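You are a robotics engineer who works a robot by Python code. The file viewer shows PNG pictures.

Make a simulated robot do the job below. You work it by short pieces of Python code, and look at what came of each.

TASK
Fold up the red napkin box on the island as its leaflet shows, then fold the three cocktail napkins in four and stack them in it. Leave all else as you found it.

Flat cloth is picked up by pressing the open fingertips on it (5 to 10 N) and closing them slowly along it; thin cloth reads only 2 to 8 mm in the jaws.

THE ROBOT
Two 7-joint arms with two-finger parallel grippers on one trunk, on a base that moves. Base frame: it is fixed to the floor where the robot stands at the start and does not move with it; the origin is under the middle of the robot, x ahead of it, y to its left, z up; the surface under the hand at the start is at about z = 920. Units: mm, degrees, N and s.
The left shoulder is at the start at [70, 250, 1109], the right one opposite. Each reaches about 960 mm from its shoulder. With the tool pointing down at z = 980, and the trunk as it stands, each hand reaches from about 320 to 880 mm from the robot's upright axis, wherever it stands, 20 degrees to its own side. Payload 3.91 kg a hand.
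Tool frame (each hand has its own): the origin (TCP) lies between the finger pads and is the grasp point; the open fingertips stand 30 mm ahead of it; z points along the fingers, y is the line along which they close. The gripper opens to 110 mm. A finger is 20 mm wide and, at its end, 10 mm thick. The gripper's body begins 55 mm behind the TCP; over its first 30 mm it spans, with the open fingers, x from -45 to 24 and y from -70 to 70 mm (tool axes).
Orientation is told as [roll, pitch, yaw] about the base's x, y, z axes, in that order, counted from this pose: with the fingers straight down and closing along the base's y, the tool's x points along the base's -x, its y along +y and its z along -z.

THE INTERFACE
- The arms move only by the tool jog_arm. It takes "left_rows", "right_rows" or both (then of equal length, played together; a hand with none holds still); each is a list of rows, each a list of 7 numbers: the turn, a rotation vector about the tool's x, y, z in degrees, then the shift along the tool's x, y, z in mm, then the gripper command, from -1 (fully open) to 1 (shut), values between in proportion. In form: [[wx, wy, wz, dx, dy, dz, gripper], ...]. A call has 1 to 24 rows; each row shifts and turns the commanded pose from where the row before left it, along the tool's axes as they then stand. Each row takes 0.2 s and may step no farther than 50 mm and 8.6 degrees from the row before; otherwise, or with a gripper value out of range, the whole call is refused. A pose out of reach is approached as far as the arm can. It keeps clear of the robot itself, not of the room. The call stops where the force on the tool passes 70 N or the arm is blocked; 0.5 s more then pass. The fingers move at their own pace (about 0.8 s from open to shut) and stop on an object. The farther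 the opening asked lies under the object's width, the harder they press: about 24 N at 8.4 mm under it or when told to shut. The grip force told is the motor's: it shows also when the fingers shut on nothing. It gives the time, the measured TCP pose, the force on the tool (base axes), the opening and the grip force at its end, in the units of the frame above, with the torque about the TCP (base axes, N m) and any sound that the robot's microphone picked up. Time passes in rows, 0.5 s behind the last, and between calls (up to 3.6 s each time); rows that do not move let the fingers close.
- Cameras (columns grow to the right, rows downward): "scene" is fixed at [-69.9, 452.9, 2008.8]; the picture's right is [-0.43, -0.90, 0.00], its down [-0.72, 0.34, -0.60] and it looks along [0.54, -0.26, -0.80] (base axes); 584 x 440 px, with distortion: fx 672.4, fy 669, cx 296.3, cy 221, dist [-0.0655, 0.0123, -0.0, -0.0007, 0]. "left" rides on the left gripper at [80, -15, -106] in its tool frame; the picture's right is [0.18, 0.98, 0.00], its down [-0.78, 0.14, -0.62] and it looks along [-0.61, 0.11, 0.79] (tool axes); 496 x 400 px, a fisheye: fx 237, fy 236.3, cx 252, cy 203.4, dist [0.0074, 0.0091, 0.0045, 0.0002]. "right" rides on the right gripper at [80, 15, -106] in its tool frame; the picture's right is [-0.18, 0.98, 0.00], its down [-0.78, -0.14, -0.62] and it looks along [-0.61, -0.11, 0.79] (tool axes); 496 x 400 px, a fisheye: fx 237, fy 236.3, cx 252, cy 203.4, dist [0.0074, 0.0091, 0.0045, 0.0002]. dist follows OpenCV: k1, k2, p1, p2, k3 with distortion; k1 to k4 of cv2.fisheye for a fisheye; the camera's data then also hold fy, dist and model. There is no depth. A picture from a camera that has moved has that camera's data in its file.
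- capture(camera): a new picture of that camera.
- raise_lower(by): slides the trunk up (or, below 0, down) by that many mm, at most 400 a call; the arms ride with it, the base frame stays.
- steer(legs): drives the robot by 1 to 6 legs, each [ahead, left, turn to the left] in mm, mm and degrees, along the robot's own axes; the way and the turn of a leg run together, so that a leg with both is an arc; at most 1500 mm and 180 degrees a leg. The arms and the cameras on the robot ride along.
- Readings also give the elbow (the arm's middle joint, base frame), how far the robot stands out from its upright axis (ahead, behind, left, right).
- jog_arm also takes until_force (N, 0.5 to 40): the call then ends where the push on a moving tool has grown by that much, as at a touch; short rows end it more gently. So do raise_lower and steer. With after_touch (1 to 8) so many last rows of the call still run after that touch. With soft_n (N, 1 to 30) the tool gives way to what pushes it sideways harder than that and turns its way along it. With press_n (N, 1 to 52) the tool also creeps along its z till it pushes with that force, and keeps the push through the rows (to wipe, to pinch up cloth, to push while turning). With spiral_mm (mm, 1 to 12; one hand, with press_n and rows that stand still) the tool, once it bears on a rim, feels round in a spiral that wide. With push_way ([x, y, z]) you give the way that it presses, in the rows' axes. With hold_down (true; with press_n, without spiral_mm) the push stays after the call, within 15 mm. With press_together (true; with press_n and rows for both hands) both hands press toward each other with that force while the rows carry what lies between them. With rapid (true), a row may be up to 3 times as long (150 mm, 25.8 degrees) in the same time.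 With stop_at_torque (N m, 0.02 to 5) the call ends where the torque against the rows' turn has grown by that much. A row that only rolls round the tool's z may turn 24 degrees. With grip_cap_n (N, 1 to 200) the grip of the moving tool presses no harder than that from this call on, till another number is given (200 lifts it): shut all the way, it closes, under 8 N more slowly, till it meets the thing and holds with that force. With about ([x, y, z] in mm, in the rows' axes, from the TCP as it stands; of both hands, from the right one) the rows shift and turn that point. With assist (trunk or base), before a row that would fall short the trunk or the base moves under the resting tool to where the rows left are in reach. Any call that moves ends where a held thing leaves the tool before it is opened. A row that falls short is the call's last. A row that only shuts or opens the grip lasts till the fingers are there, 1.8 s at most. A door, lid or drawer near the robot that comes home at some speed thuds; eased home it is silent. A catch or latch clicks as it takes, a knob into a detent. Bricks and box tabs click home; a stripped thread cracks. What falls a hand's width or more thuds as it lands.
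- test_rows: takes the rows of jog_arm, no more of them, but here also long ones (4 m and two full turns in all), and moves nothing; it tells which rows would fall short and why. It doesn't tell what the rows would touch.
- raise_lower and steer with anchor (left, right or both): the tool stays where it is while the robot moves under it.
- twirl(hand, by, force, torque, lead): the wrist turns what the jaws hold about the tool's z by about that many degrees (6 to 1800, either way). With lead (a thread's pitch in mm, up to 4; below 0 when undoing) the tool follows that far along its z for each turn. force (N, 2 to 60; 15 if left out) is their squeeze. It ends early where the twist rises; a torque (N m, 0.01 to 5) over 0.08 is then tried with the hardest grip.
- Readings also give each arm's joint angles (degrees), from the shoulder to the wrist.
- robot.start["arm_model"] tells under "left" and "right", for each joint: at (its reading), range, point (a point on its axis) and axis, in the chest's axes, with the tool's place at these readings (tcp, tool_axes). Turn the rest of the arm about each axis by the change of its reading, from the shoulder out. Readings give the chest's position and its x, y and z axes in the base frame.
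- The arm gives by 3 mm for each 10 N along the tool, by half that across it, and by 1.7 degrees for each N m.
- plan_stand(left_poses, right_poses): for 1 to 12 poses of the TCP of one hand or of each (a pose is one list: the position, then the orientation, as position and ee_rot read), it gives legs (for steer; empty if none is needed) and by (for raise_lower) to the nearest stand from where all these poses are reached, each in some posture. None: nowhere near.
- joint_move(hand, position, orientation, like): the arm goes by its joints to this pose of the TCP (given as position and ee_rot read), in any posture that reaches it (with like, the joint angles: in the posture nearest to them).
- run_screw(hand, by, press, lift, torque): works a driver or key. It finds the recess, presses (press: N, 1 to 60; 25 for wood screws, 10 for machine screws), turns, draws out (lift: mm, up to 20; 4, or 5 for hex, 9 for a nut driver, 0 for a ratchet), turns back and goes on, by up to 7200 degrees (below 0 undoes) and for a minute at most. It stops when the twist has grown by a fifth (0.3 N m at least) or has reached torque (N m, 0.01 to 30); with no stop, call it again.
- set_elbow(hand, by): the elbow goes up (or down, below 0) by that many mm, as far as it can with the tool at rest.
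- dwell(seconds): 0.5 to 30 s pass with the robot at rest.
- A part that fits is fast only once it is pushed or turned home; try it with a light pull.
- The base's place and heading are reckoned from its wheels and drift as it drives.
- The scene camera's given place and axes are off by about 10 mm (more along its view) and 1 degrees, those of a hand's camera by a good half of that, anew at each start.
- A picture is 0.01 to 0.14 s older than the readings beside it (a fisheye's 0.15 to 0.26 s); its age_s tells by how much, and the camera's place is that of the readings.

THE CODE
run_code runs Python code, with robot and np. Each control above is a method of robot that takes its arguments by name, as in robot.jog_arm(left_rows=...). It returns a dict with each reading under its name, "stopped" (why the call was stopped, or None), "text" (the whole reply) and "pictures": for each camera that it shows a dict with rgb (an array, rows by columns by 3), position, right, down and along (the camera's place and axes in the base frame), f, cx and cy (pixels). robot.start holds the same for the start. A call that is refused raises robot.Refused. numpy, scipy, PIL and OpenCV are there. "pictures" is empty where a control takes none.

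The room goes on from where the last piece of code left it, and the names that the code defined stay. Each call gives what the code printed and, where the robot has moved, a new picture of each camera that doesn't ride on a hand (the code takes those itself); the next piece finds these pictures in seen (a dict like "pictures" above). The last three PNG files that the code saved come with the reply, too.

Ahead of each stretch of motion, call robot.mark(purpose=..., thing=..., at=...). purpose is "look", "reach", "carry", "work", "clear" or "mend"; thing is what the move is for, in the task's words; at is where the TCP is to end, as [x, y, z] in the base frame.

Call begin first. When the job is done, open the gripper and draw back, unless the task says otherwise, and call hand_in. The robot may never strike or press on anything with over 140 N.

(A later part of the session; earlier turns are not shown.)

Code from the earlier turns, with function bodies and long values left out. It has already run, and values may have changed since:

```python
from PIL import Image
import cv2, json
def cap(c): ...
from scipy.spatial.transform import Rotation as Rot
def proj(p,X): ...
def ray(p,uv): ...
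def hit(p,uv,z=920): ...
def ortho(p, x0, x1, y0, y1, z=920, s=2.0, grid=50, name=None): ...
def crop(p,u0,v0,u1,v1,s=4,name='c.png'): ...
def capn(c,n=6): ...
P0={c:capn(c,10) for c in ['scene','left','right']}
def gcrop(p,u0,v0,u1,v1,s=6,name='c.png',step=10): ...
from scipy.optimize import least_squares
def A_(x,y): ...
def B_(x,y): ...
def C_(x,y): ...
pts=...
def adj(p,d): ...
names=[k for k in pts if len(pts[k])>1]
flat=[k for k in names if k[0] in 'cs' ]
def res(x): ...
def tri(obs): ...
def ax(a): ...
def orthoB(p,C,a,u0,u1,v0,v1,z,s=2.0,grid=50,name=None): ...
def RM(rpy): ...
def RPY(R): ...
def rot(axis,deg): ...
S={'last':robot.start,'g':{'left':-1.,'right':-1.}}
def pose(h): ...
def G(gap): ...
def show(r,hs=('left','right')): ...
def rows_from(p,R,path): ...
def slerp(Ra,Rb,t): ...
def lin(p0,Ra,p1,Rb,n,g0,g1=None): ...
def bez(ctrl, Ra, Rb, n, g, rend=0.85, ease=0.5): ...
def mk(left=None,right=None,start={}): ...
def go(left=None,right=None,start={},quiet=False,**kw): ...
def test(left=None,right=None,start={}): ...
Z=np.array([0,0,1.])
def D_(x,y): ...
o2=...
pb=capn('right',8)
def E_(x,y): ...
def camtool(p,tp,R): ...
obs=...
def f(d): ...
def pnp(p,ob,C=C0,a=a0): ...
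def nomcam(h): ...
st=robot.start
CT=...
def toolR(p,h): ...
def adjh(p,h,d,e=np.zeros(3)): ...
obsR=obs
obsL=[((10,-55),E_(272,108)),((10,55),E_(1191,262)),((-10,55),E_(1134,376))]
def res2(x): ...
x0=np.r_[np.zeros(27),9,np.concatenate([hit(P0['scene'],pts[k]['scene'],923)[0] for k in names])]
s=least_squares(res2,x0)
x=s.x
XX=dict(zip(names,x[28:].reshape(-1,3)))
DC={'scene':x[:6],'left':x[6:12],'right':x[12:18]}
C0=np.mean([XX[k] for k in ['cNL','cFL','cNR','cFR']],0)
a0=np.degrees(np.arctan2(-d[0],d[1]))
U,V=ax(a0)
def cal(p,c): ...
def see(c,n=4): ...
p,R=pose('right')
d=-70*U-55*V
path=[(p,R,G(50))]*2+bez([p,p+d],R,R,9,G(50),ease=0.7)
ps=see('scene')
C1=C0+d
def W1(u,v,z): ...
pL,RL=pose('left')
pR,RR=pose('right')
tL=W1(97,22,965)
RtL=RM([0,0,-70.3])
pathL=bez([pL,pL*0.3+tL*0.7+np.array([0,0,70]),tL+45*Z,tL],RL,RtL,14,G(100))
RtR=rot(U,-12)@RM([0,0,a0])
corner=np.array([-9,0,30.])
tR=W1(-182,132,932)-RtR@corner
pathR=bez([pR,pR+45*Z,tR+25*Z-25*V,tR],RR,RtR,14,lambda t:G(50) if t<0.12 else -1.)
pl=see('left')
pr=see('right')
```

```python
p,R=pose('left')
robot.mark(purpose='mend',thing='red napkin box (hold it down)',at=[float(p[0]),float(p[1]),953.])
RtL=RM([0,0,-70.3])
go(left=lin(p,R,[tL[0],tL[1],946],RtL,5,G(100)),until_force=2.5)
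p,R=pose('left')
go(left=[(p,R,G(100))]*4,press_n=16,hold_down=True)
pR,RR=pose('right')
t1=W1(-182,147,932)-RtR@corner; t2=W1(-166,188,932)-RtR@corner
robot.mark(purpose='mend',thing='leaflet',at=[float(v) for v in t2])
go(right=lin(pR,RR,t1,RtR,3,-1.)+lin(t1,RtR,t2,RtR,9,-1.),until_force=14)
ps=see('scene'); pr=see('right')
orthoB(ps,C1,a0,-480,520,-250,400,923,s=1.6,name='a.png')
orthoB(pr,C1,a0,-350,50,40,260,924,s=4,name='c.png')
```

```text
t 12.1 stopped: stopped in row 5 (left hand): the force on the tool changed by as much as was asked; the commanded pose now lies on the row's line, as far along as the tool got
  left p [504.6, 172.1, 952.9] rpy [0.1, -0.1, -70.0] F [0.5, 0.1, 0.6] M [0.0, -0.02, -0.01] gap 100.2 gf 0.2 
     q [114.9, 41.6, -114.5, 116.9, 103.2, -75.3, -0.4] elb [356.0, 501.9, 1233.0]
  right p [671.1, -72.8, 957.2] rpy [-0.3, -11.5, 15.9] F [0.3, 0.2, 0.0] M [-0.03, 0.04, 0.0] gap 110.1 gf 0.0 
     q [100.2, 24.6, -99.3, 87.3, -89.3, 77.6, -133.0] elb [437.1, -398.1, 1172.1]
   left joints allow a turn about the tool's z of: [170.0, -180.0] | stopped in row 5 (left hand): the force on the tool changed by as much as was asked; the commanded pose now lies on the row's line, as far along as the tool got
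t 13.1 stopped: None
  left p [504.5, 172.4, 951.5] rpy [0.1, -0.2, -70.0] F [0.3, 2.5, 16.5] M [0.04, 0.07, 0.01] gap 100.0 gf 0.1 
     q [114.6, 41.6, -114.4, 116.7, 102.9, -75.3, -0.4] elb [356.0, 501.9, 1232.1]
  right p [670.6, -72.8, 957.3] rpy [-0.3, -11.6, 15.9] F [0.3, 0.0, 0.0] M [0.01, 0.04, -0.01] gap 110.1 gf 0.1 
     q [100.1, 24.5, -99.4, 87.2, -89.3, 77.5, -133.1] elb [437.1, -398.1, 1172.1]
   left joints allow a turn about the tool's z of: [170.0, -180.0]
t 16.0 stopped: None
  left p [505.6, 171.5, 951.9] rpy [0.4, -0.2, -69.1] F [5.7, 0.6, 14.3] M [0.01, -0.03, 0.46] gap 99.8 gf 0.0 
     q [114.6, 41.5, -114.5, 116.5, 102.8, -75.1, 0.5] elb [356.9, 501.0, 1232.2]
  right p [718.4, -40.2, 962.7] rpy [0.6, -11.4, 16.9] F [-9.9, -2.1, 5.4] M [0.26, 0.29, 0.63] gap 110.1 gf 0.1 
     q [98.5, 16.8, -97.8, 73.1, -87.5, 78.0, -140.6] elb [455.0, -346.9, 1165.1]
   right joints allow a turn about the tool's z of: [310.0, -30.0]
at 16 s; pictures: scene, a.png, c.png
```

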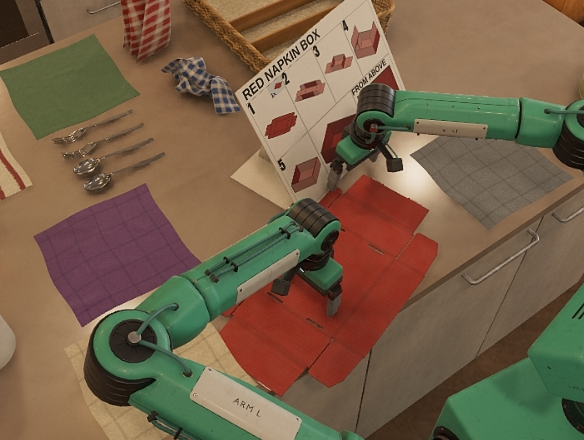

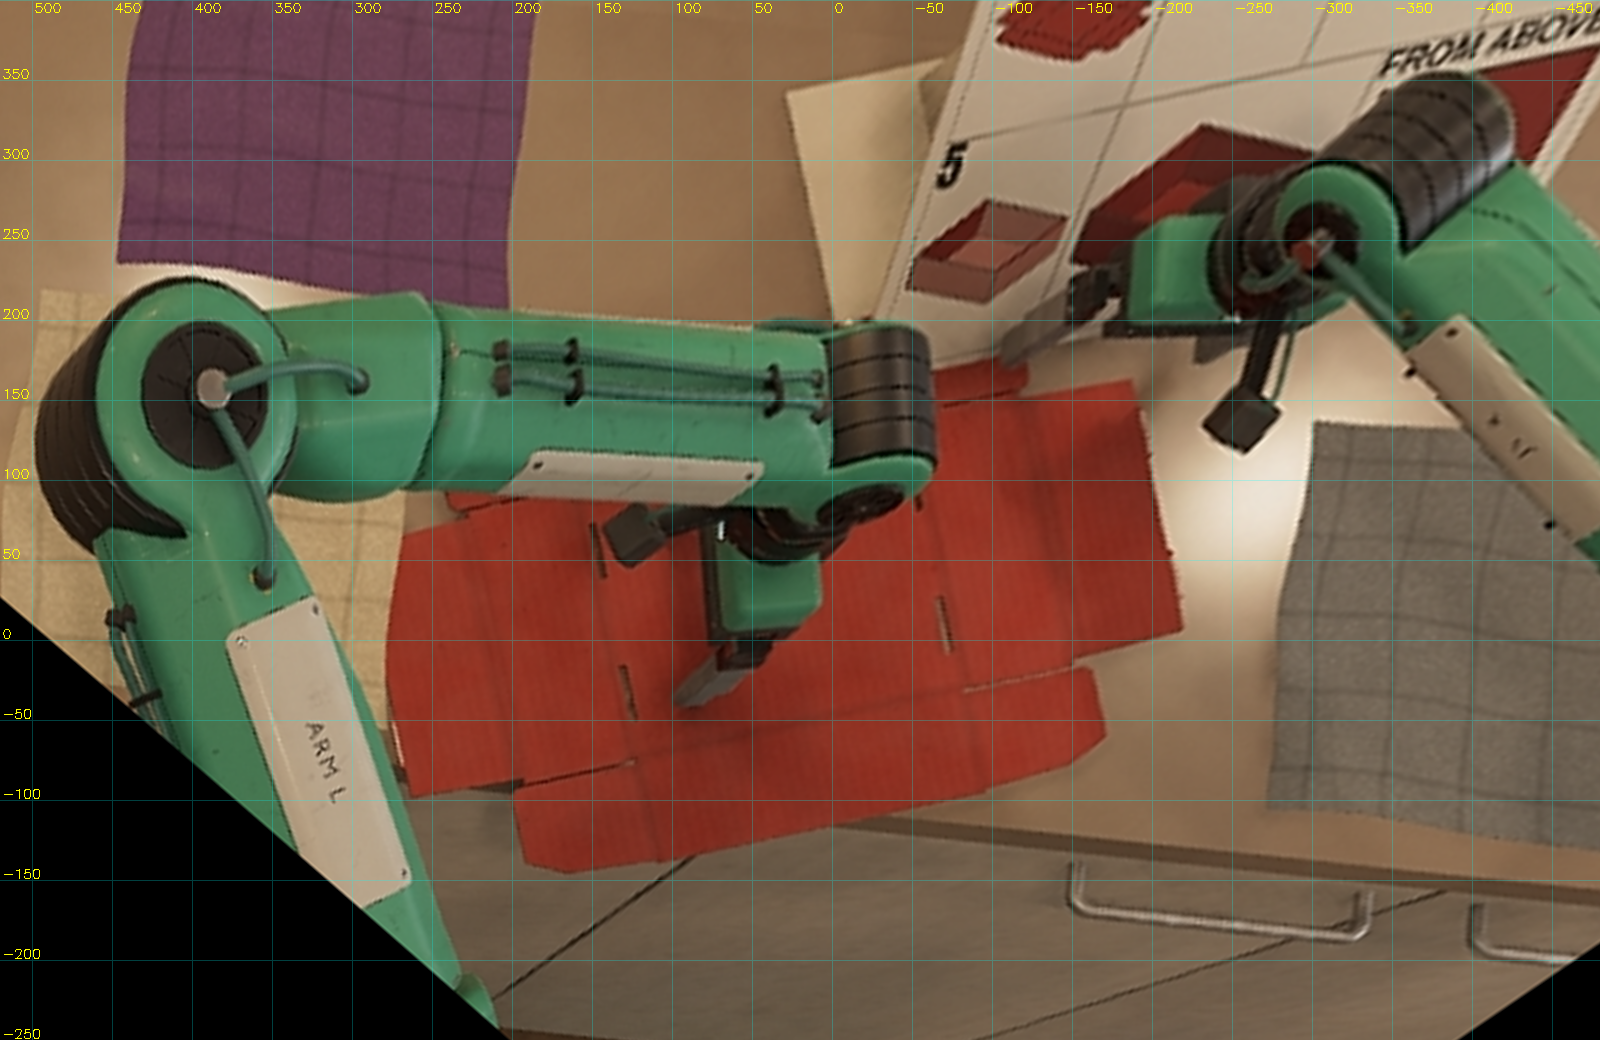

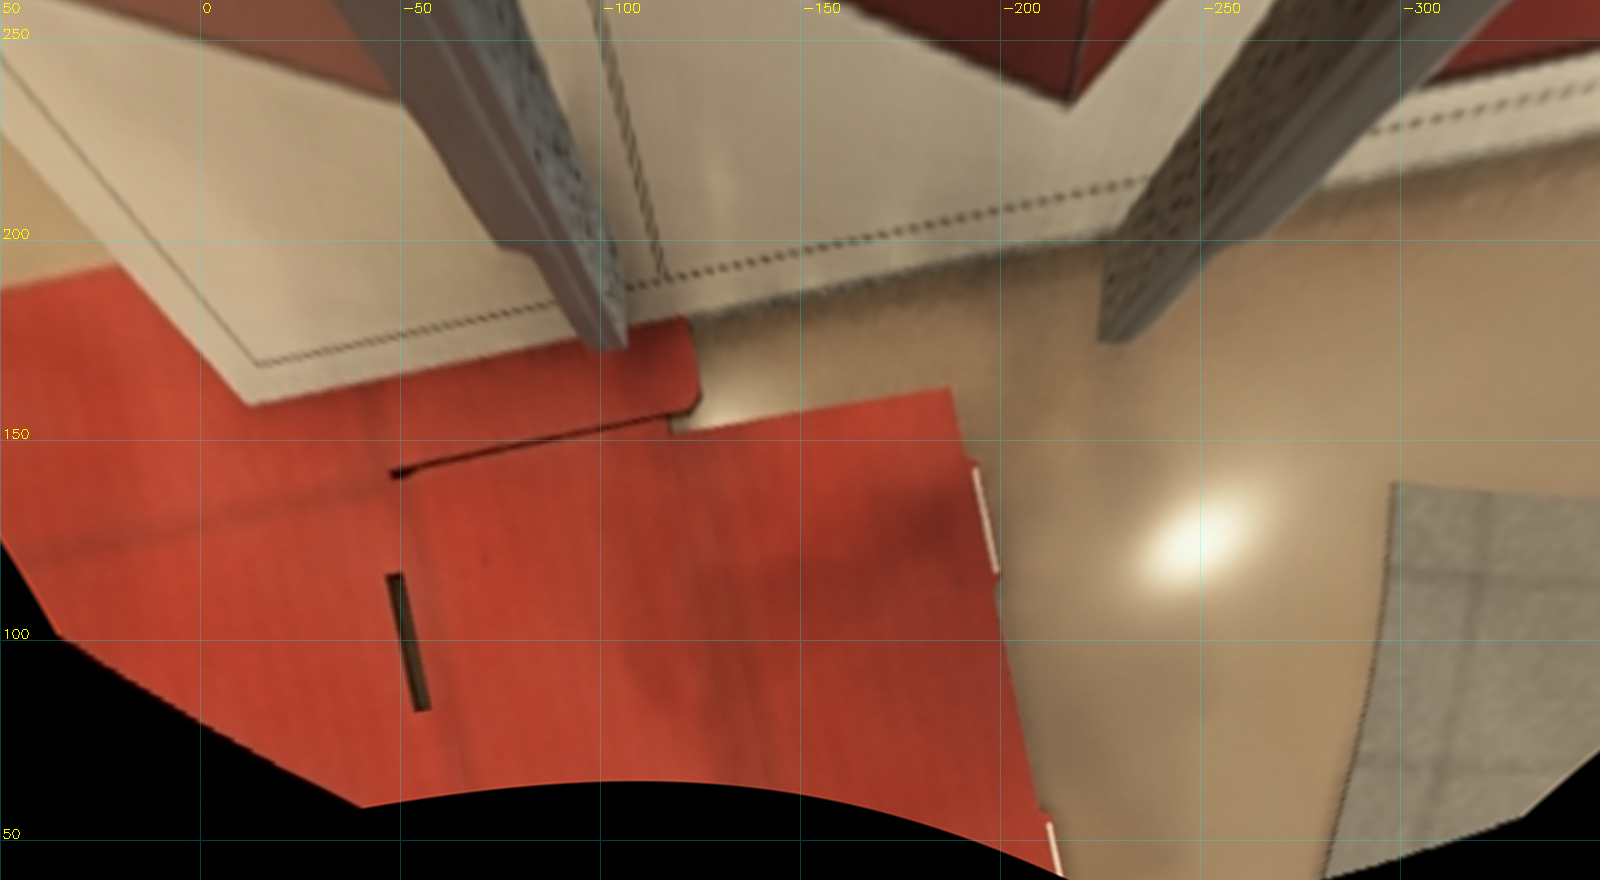

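```python
ps=see('scene',10); pr=see('right',8); pl=see('left',8)
Qs0=cal(P0['scene'],'scene')
# blank pose now by aligning scene orthos on the blank
ref=orthoB(Qs0,C0,a0,-300,300,-200,400,923,s=2,grid=0)
def redm(im):
    im=im.astype(np.float32); return (im[...,0]-im[...,1])/(im.sum(-1)+30)
msk=np.zeros(ref.shape[:2],np.uint8)
def rect(m,u0,u1,v0,v1): m[int((400-v1)*2):int((400-v0)*2),int((300-u1)*2):int((300-u0)*2)]=1
rect(msk,-265,-90,-165,95); rect(msk,90,200,-165,-70)
def cost(x,img=ps):
    im=orthoB(img,C0+x[0]*U+x[1]*V,a0+x[2],-300,300,-200,400,923,s=2,grid=0)
    return ((cv2.GaussianBlur(redm(im)-redm(ref),(0,0),2))[msk>0])[::5]
s=least_squares(cost,[-33,-19,11.7],diff_step=None,x_scale=[1,1,.3],jac=lambda x:np.stack([(cost(x+d)-cost(x-d))/(2*d.sum()) for d in np.diag([.5,.5,.15])],1)); print(s.x)
C2=C0+s.x[0]*U+s.x[1]*V; a2=a0+s.x[2]
a=orthoB(Qs0,C0,a0,-520,60,40,380,923,s=2.8); b=orthoB(ps,C2,a2,-520,60,40,380,923,s=2.8)
Image.fromarray(np.vstack([a,b])).save('a.png')
gcrop(pr,200,120,460,260,6,'b.png')
gcrop(P0['left'],20,150,130,260,10,'c.png')
```

```text
[-33.08 -21.55  11.89]
at 16 s; pictures: a.png, b.png, c.png
```

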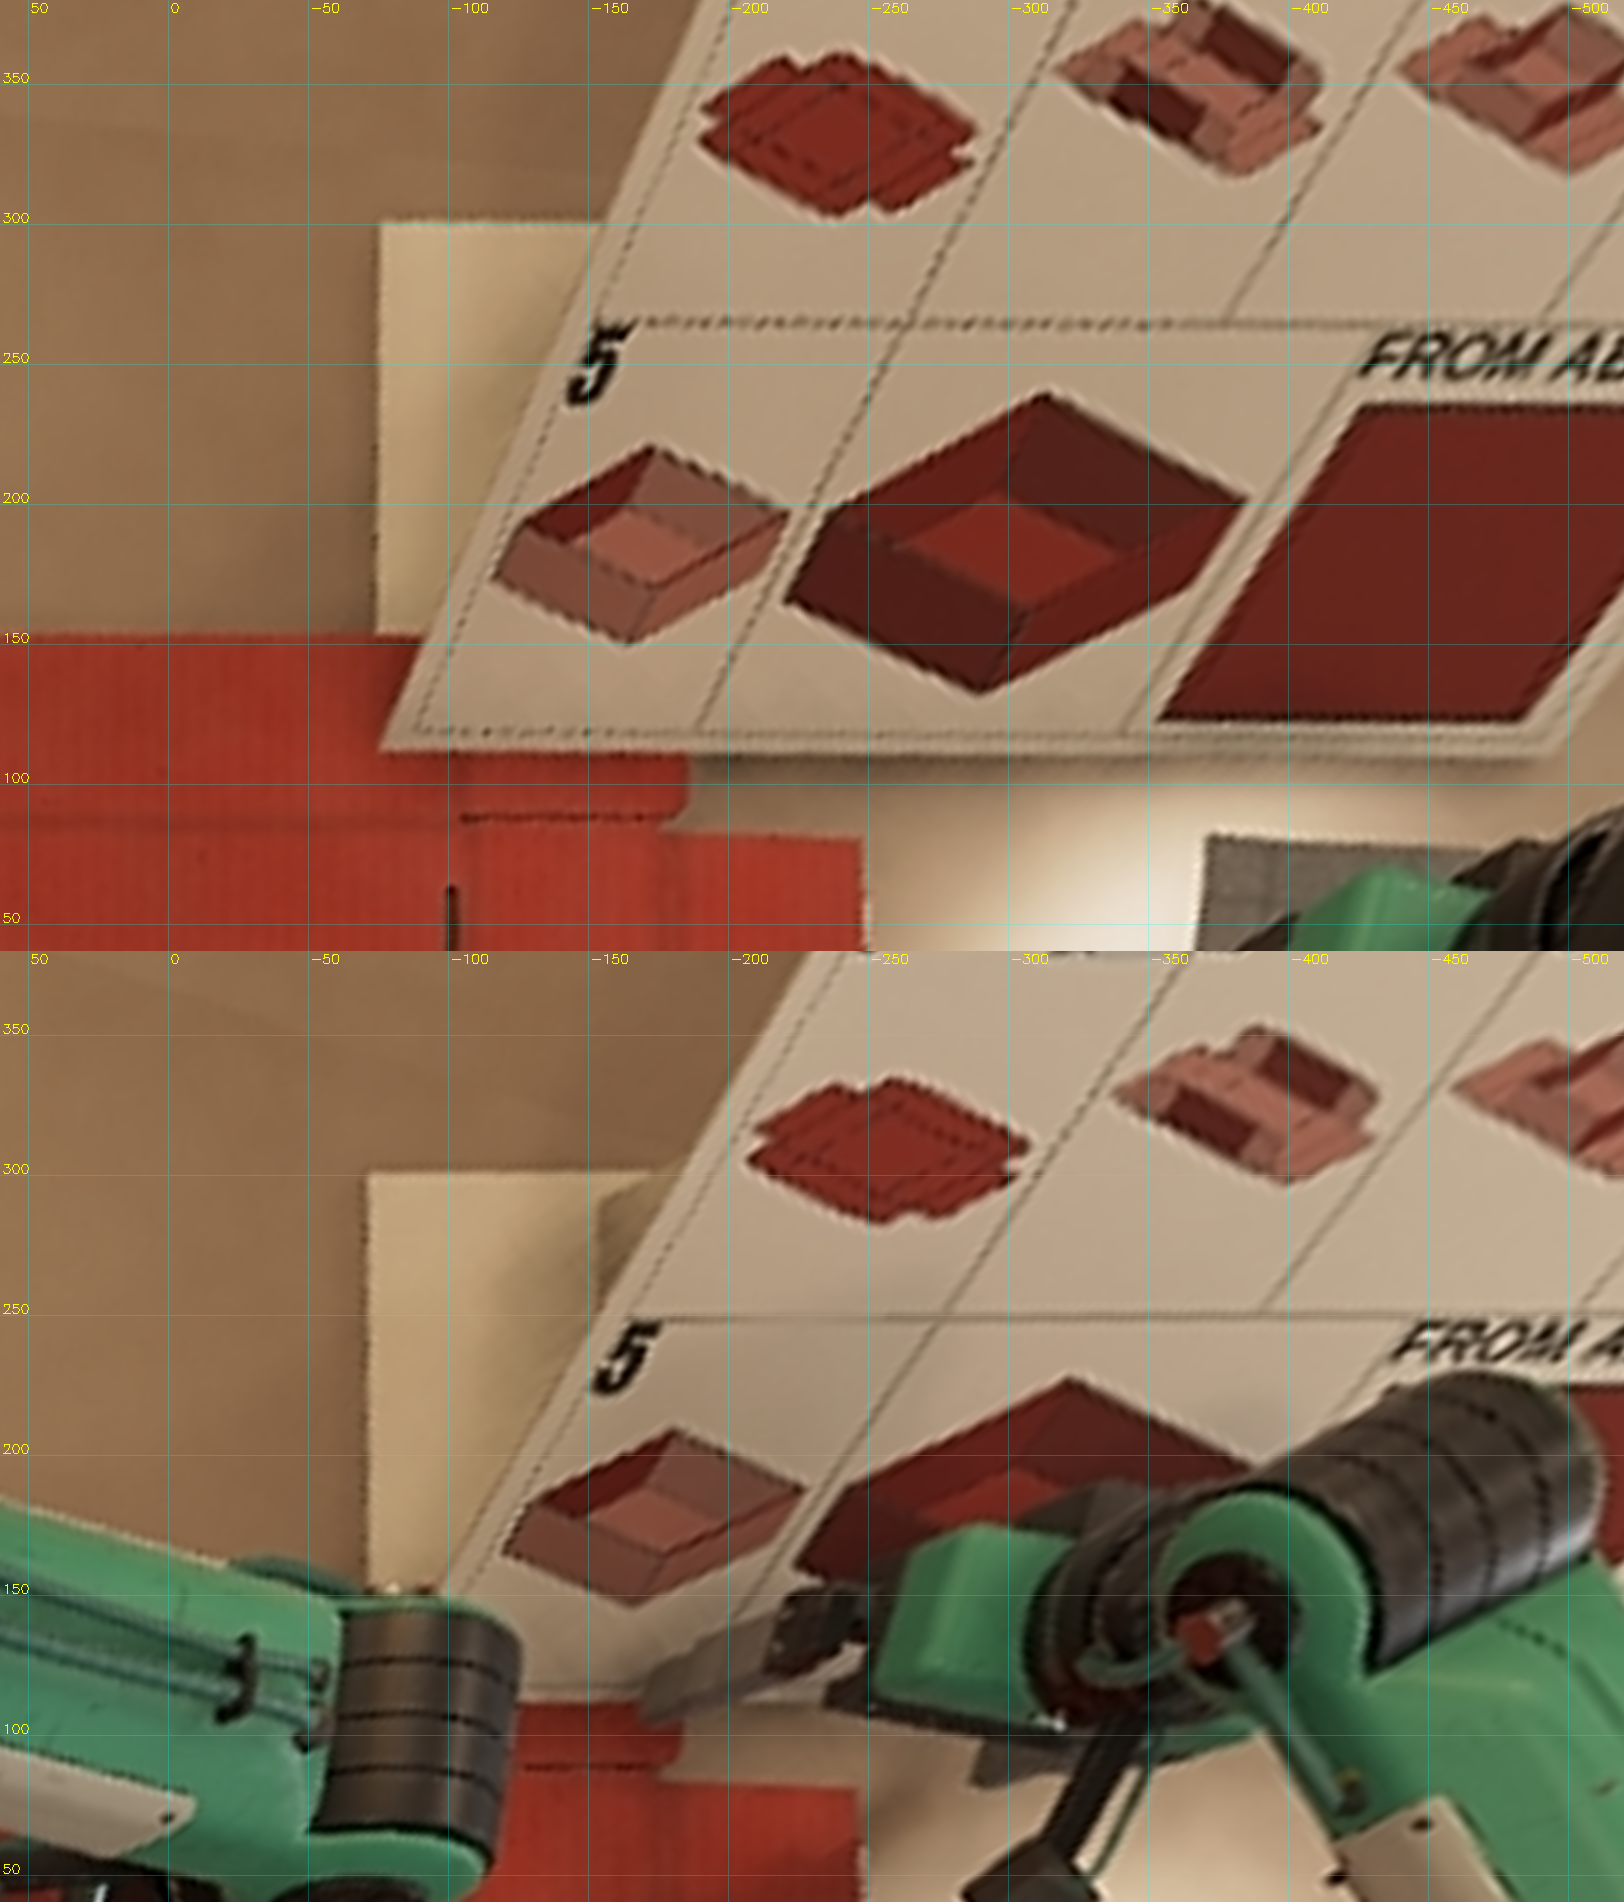

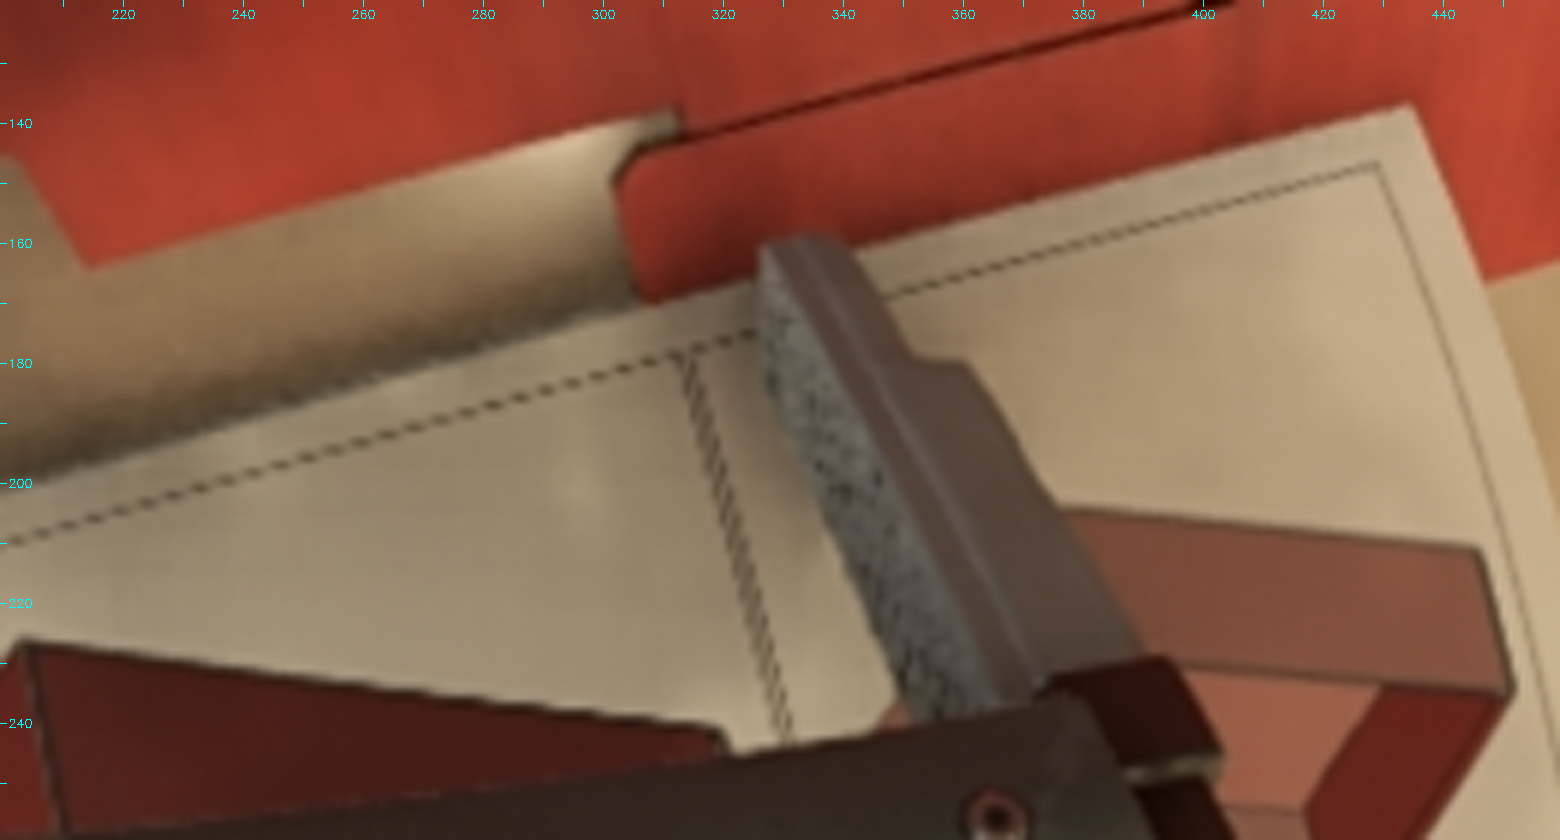

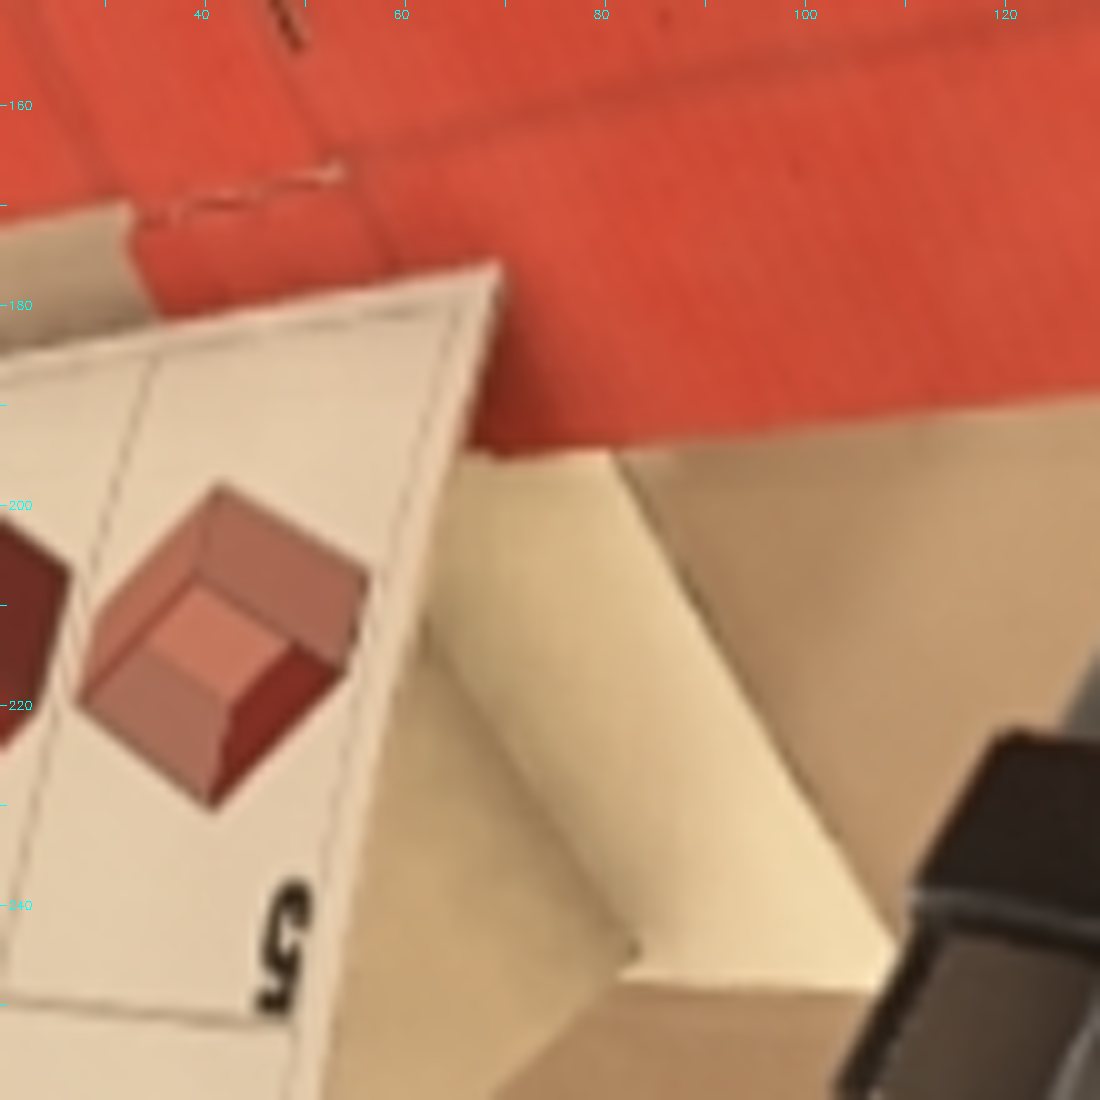

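```python
p,R=pose('left')
robot.mark(purpose='mend',thing='red napkin box (hold it down)',at=[float(v) for v in p])
go(left=[(p,R,G(100))]*5,press_n=48,hold_down=True)
pr0=see('right',4)
pR,RR=pose('right'); U2,V2=ax(a2)
robot.mark(purpose='mend',thing='leaflet',at=[float(v) for v in pR+7*V2])
go(right=lin(pR,RR,pR+7*V2,RR,6,-1.)+[(pR+7*V2,RR,-1.)]*4)
pr=see('right',4)
a=orthoB(pr0,C2,a2,-270,-40,50,140,923,s=6,grid=10); b=orthoB(pr,C2,a2,-270,-40,50,140,923,s=6,grid=10)
Image.fromarray(np.vstack([a,b])).save('a.png')
```

```text
t 17.2 stopped: None
  left p [506.1, 171.8, 950.6] rpy [-0.1, -0.4, -69.0] F [3.0, 7.0, 47.7] M [-0.01, 0.5, 0.5] gap 99.8 gf 0.0 
     q [113.9, 41.5, -114.2, 115.8, 103.0, -75.2, -0.1] elb [357.9, 501.1, 1228.9]
  right p [718.0, -40.3, 963.2] rpy [0.5, -11.6, 16.8] F [-8.2, -2.4, 4.5] M [0.21, 0.22, 0.52] gap 110.1 gf 0.1 
     q [98.4, 16.7, -97.9, 72.7, -87.6, 77.9, -140.7] elb [455.1, -345.8, 1164.1]
   left joints allow a turn about the tool's z of: [170.0, -180.0]
t 19.3 stopped: None
  left p [506.3, 171.7, 951.0] rpy [0.0, -0.4, -68.6] F [4.0, 7.9, 46.8] M [-0.04, 0.44, 0.74] gap 99.8 gf 0.1 
     q [113.9, 41.5, -114.2, 115.7, 103.0, -75.2, 0.2] elb [357.9, 500.9, 1228.0]
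  right p [722.4, -38.5, 965.0] rpy [0.7, -11.2, 17.6] F [-14.2, -5.9, 6.7] M [0.21, 0.42, 0.91] gap 109.8 gf 0.0 
     q [98.2, 15.8, -97.6, 70.7, -87.0, 78.3, -142.6] elb [456.9, -340.0, 1163.0]
   right joints allow a turn about the tool's z of: [310.0, -30.0]
at 19 s; pictures: scene, a.png
```

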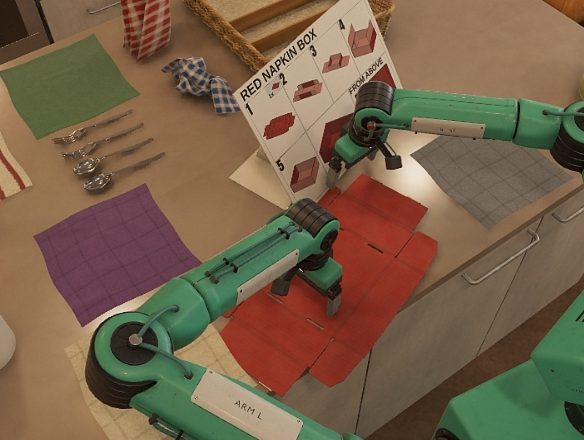

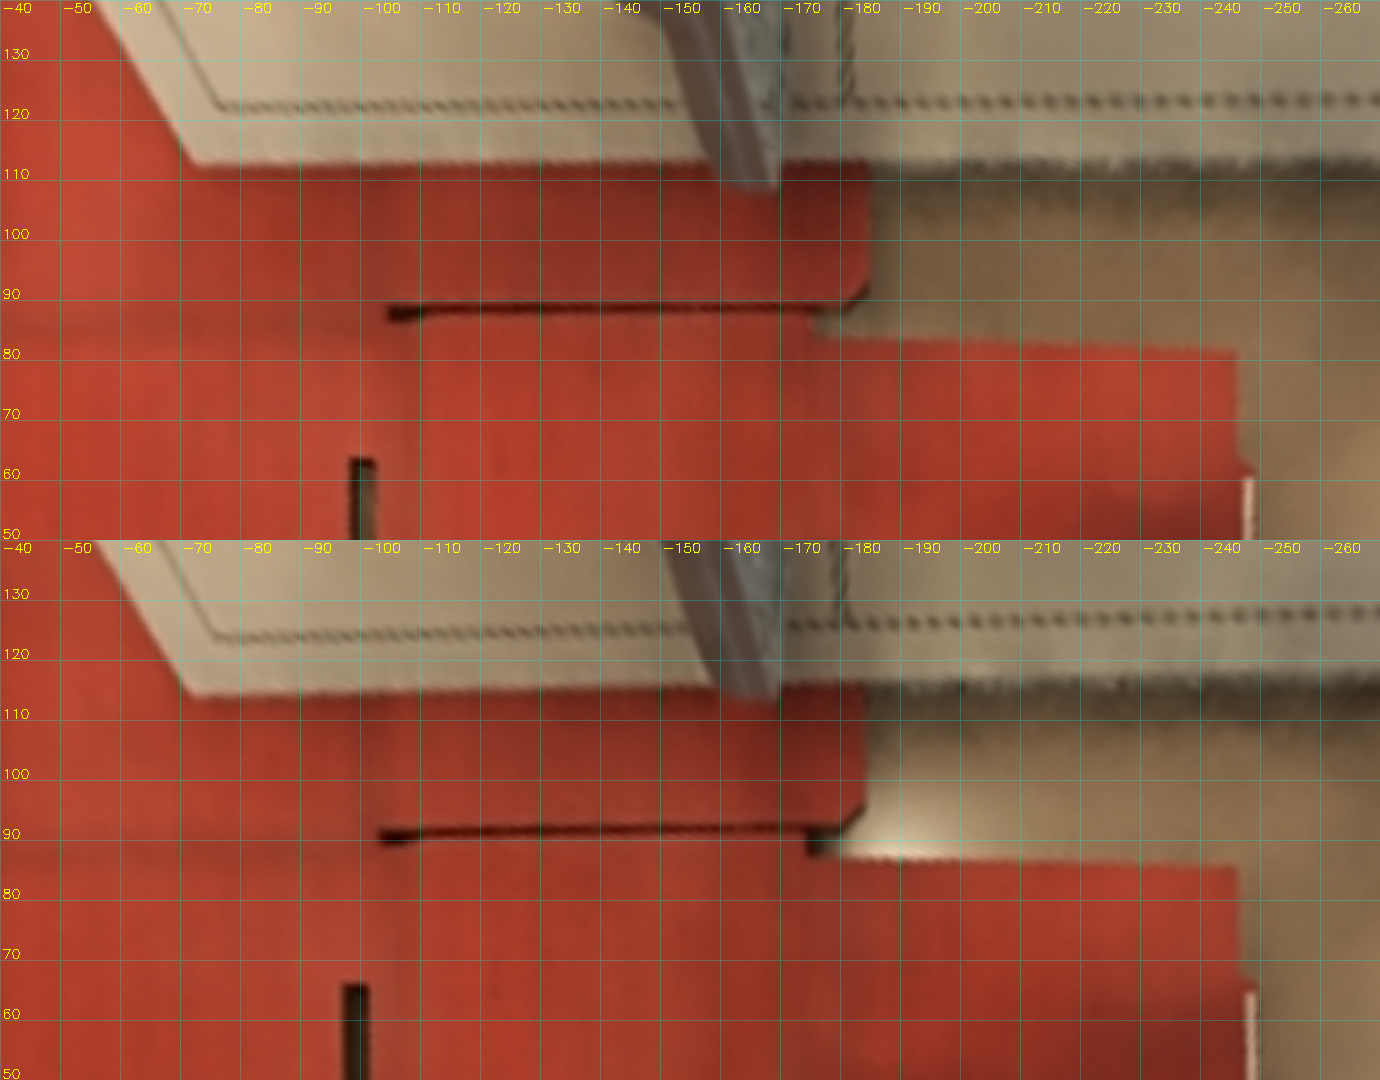

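```python
def cpose(h):
    p,R=pose(h); r=S['last']; F=np.array(r[h+'_contact_force']); Mo=np.array(r[h+'_moment'])
    if np.linalg.norm(F)<2.5: return p,R
    return p-R@(np.array([.15,.15,.3])*(R.T@F)), Rot.from_rotvec(-np.radians(1.7)*Mo).as_matrix()@R
def WB(C,a,u,v,z):
    U_,V_=ax(a); return np.array([C[0],C[1],0])+u*U_+v*V_+z*Z
pR,RR=cpose('right'); U2,V2=ax(a2)
Rh=rot(U2,-6)@RM([0,0,a2])
tipn=np.array([9,0,30.])   # near bottom edge of the fingertips
th=WB(C2,a2,-218,90,929)-Rh@tipn
robot.mark(purpose='mend',thing='red napkin box',at=[float(v) for v in th])
path=bez([pR,pR-22*V2+2*Z,th-2*V2+6*Z,th],pR is None or RR,Rh,7,lambda t:-1. if t<0.15 else 1.)
go(right=path,start={'right':(pR,RR)})
p,R=pose('left')
go(left=[(p,R,G(100))]*5,press_n=12,hold_down=True)
pr=see('right',4)
orthoB(pr,C2,a2,-300,-60,20,140,923,s=6,grid=10,name='a.png')
```

```text
t 21.9 stopped: None
  left p [506.4, 171.6, 950.6] rpy [-0.1, -0.4, -68.6] F [1.7, 5.8, 47.7] M [0.0, 0.45, 0.7] gap 99.8 gf 0.0 
     q [114.0, 41.5, -114.1, 116.0, 103.1, -75.2, 0.5] elb [358.1, 501.0, 1228.9]
  right p [721.5, -30.7, 957.6] rpy [-0.2, -6.4, 27.2] F [0.6, -0.2, 0.4] M [0.03, 0.08, 0.0] gap 0.0 gf 18.4 
     q [97.4, 13.3, -97.0, 66.7, -84.3, 82.2, -154.2] elb [461.0, -323.0, 1157.9]
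   right joints allow a turn about the tool's z of: [330.0, -10.0]
t 23.0 stopped: None
  left p [506.0, 171.6, 951.8] rpy [0.2, -0.3, -69.0] F [1.6, 0.2, 12.3] M [-0.01, -0.04, 0.47] gap 99.8 gf 0.0 
     q [114.3, 41.7, -113.9, 116.7, 102.7, -75.5, 0.7] elb [357.0, 502.1, 1230.0]
  right p [722.6, -30.8, 957.4] rpy [-0.1, -6.4, 27.2] F [0.3, -0.1, 0.3] M [0.0, 0.04, 0.0] gap 0.0 gf 18.5 
     q [97.5, 13.5, -97.0, 67.0, -84.3, 82.2, -154.0] elb [461.0, -324.0, 1159.1]
   left joints allow a turn about the tool's z of: [170.0, -180.0]
at 23 s; pictures: scene, a.png
```

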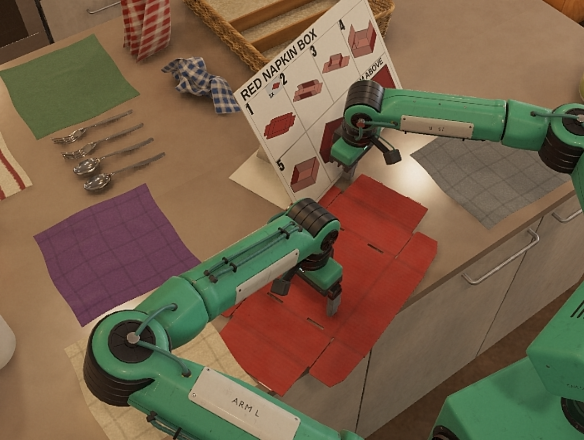

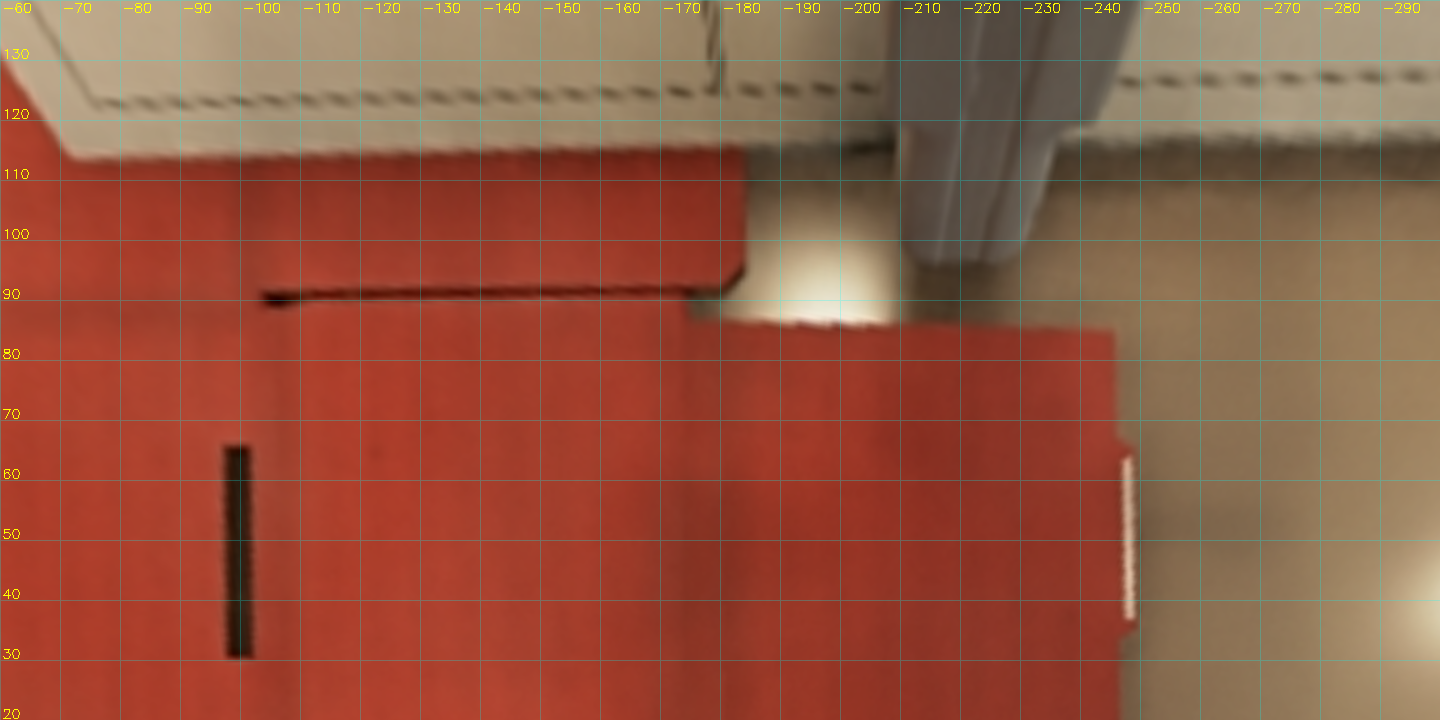

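```python
p,R=pose('right')
robot.mark(purpose='mend',thing='red napkin box',at=[float(v) for v in p-62*V2-25*U2-6*Z])
go(right=lin(p,R,p-12*Z-2*V2,R,5,1.),until_force=2)
p,R=pose('right'); print('tip z',(p+R@tipn))
piv=WB(C2,a2,55,0,0); piv[2]=p[2]
p1=p-4*V2
path=[(p1,R,1.)]
for t in np.arange(1,13)/12:
    s_=0.4*t+0.6*(3*t*t-2*t**3)
    Rz=rot(Z,-14*s_); path.append((piv+Rz@(p1-piv),Rz@R,1.))
go(right=path,press_n=3)
ps=see('scene'); pr=see('right')
orthoB(ps,C1,a0,-480,520,-250,400,923,s=1.6,name='a.png')
orthoB(pr,C1,a0,-300,50,-40,200,923,s=4,name='c.png')
```

```text
t 24.5 stopped: stopped in row 5 (right hand): the force on the tool changed by as much as was asked; the commanded pose now lies on the row's line, as far along as the tool got
  left p [505.9, 171.6, 951.7] rpy [0.3, -0.3, -69.2] F [1.7, 0.1, 12.9] M [0.0, -0.03, 0.43] gap 99.8 gf 0.0 
     q [114.2, 41.7, -113.9, 116.7, 102.7, -75.5, 0.6] elb [357.0, 502.1, 1230.0]
  right p [721.6, -31.5, 950.3] rpy [-0.1, -6.4, 27.2] F [0.1, 0.3, 0.0] M [-0.04, 0.02, 0.0] gap 0.0 gf 18.5 
     q [97.0, 13.7, -97.2, 67.4, -84.7, 81.7, -153.7] elb [461.2, -324.9, 1155.0]
   right joints allow a turn about the tool's z of: [330.0, -10.0] | stopped in row 5 (right hand): the force on the tool changed by as much as was asked; the commanded pose now lies on the row's line, as far along as the tool got
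tip z [716.64 -34.11 919.48]
t 27.5 stopped: None
  left p [503.9, 171.1, 951.6] rpy [0.1, -0.3, -70.8] F [-2.3, -1.0, 11.3] M [-0.06, 0.02, -0.44] gap 100.0 gf 0.0 
     q [114.1, 41.8, -113.7, 116.9, 102.7, -75.6, -1.0] elb [357.1, 503.0, 1229.0]
  right p [664.8, -78.0, 950.0] rpy [-0.3, -6.6, 13.2] F [5.8, 2.6, 3.7] M [0.04, -0.05, -0.01] gap 0.0 gf 18.6 
     q [98.9, 23.9, -98.5, 85.2, -86.7, 81.5, -132.2] elb [439.9, -394.1, 1165.1]
   right joints allow a turn about the tool's z of: [300.0, -40.0]
at 28 s; pictures: scene, a.png, c.png
```

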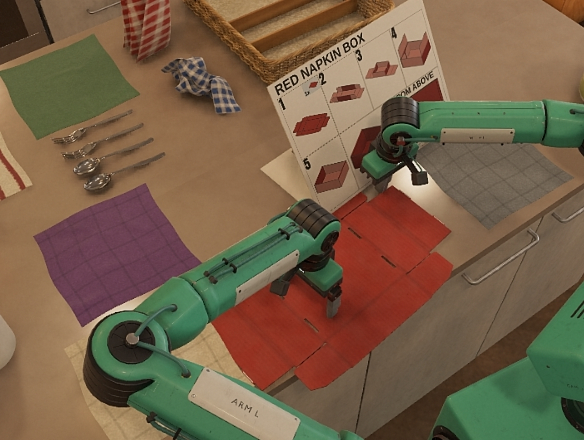

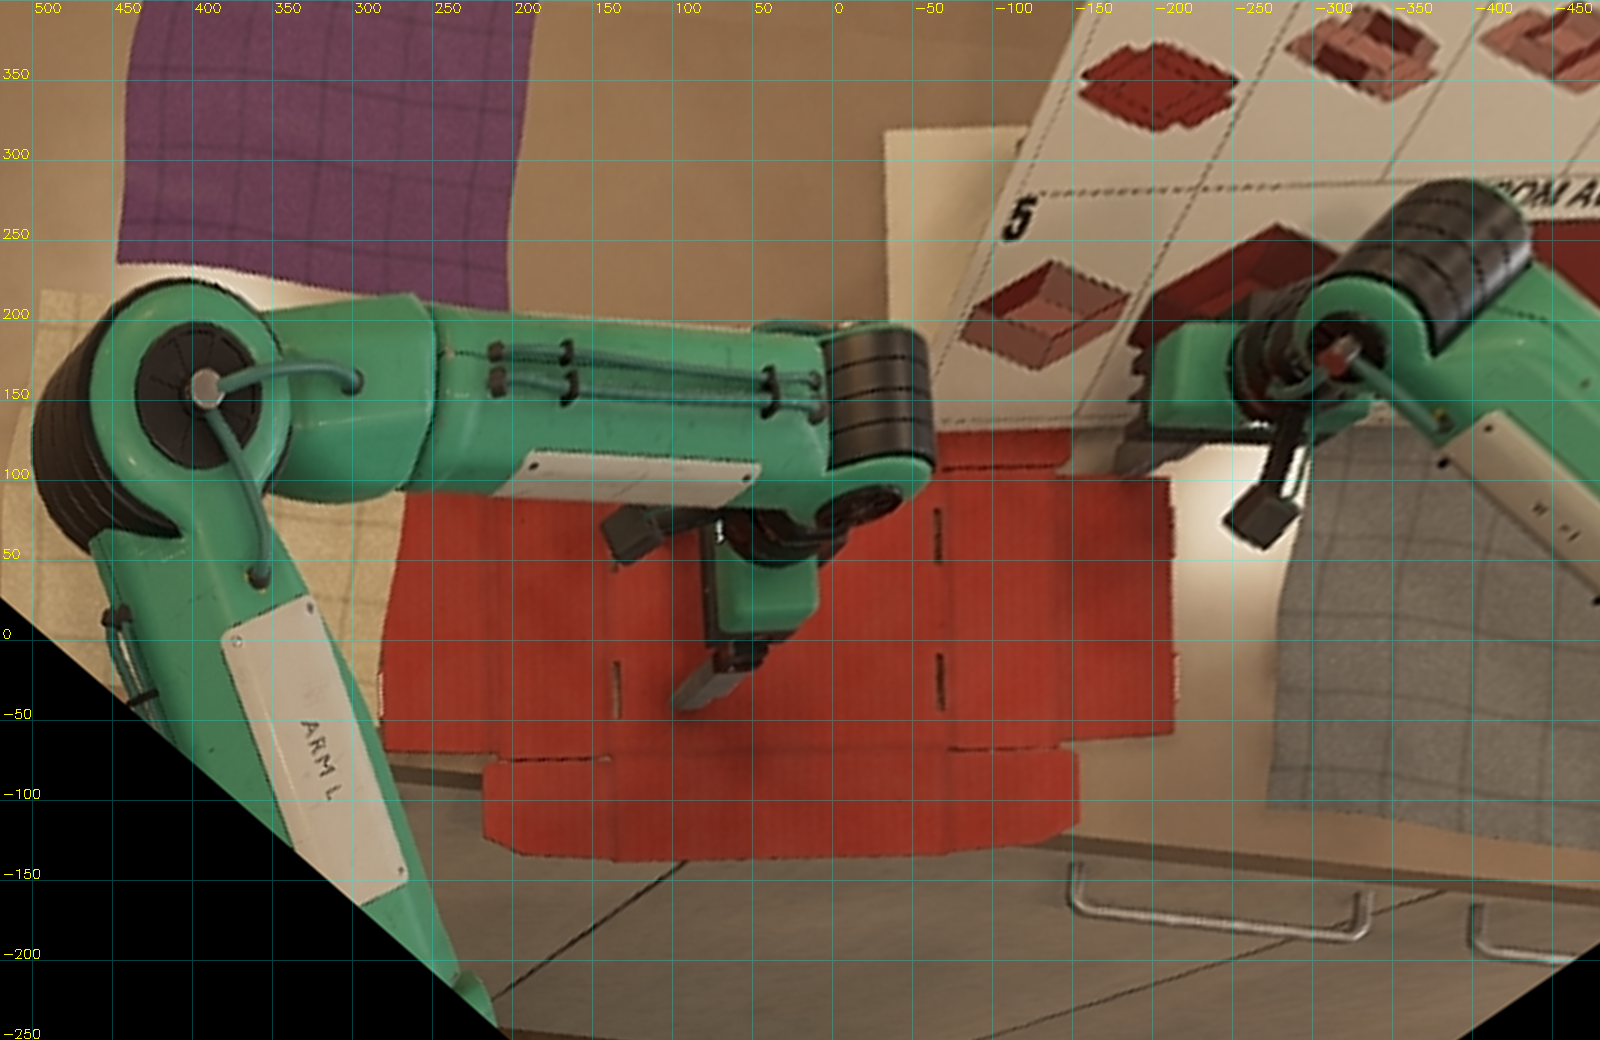

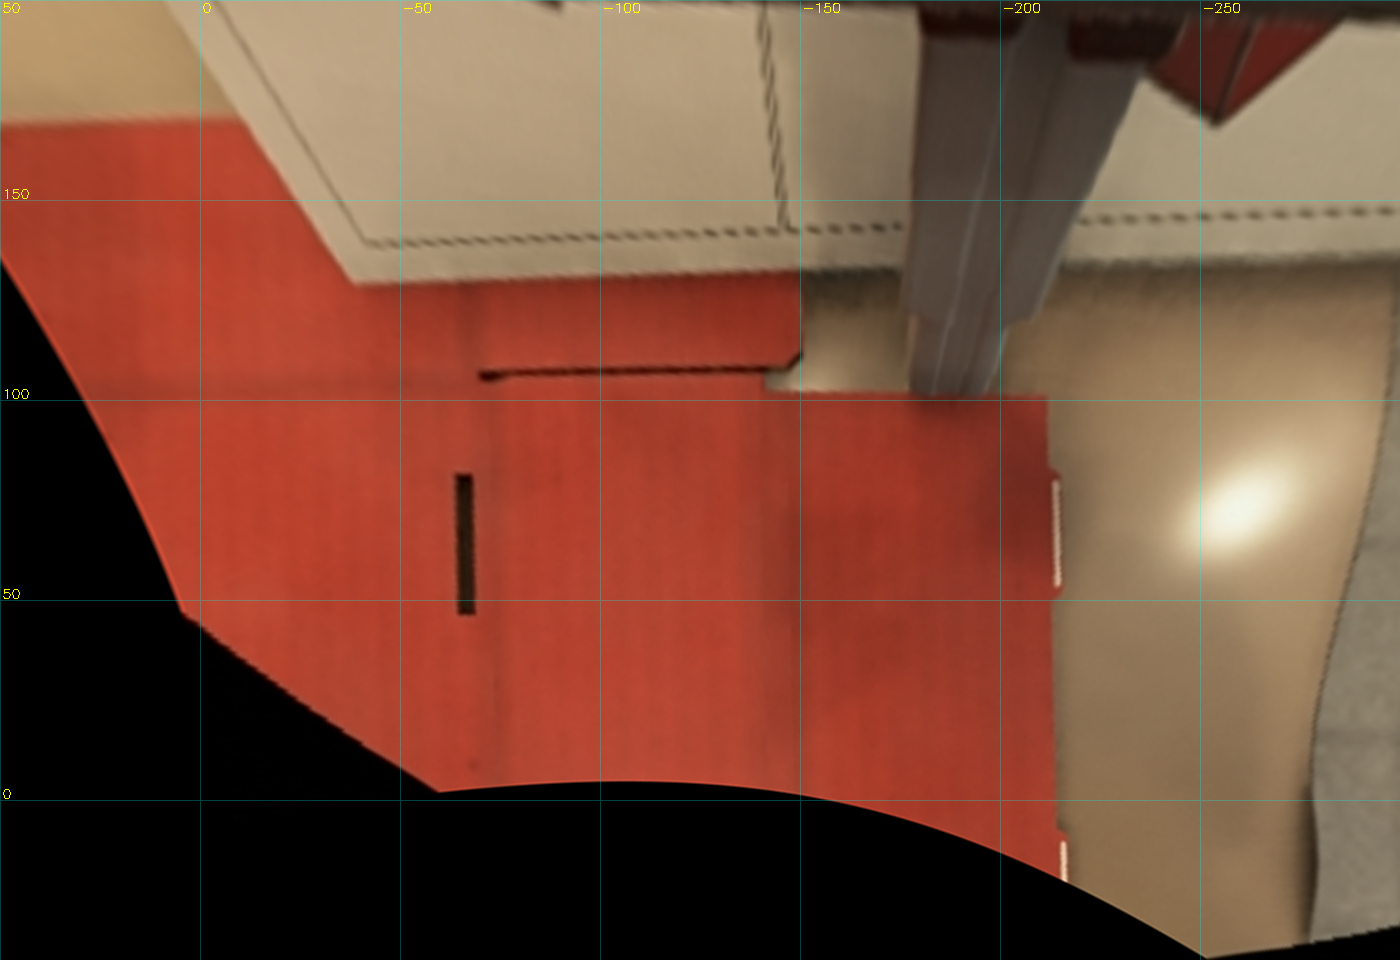

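```python
C3=W1(33.5,17,923); a3=a0+1.6; U3,V3=ax(a3)
pL,RL=cpose('left'); pR,RR=cpose('right')
RL3=rot(V3,-8)@RM([0,0,a3-90]); print(RL3[:,2]@U3)
tipc=np.array([0,0,30.])
tL=WB(C3,a3,-80,-19,929)-RL3@tipc
RR3=rot(U3,-6)@RM([0,0,a3])
tR=WB(C3,a3,-180,107,928.5)-RR3@corner
pathL=bez([pL,pL+35*Z,tL+30*Z,tL],RL,RL3,9,G(100))
pathR=bez([pR,pR+16*Z+4*V3,tR+4*Z-3*V3,tR],RR,RR3,9,lambda t:1. if t<0.25 else -1.)
robot.mark(purpose='mend',thing='red napkin box and leaflet',at=[float(v) for v in tL])
test(pathL,pathR,start={'left':(pL,RL),'right':(pR,RR)})
```

```text
-0.13917310096006547
every row is in reach
at 28 s; pictures: scene
```

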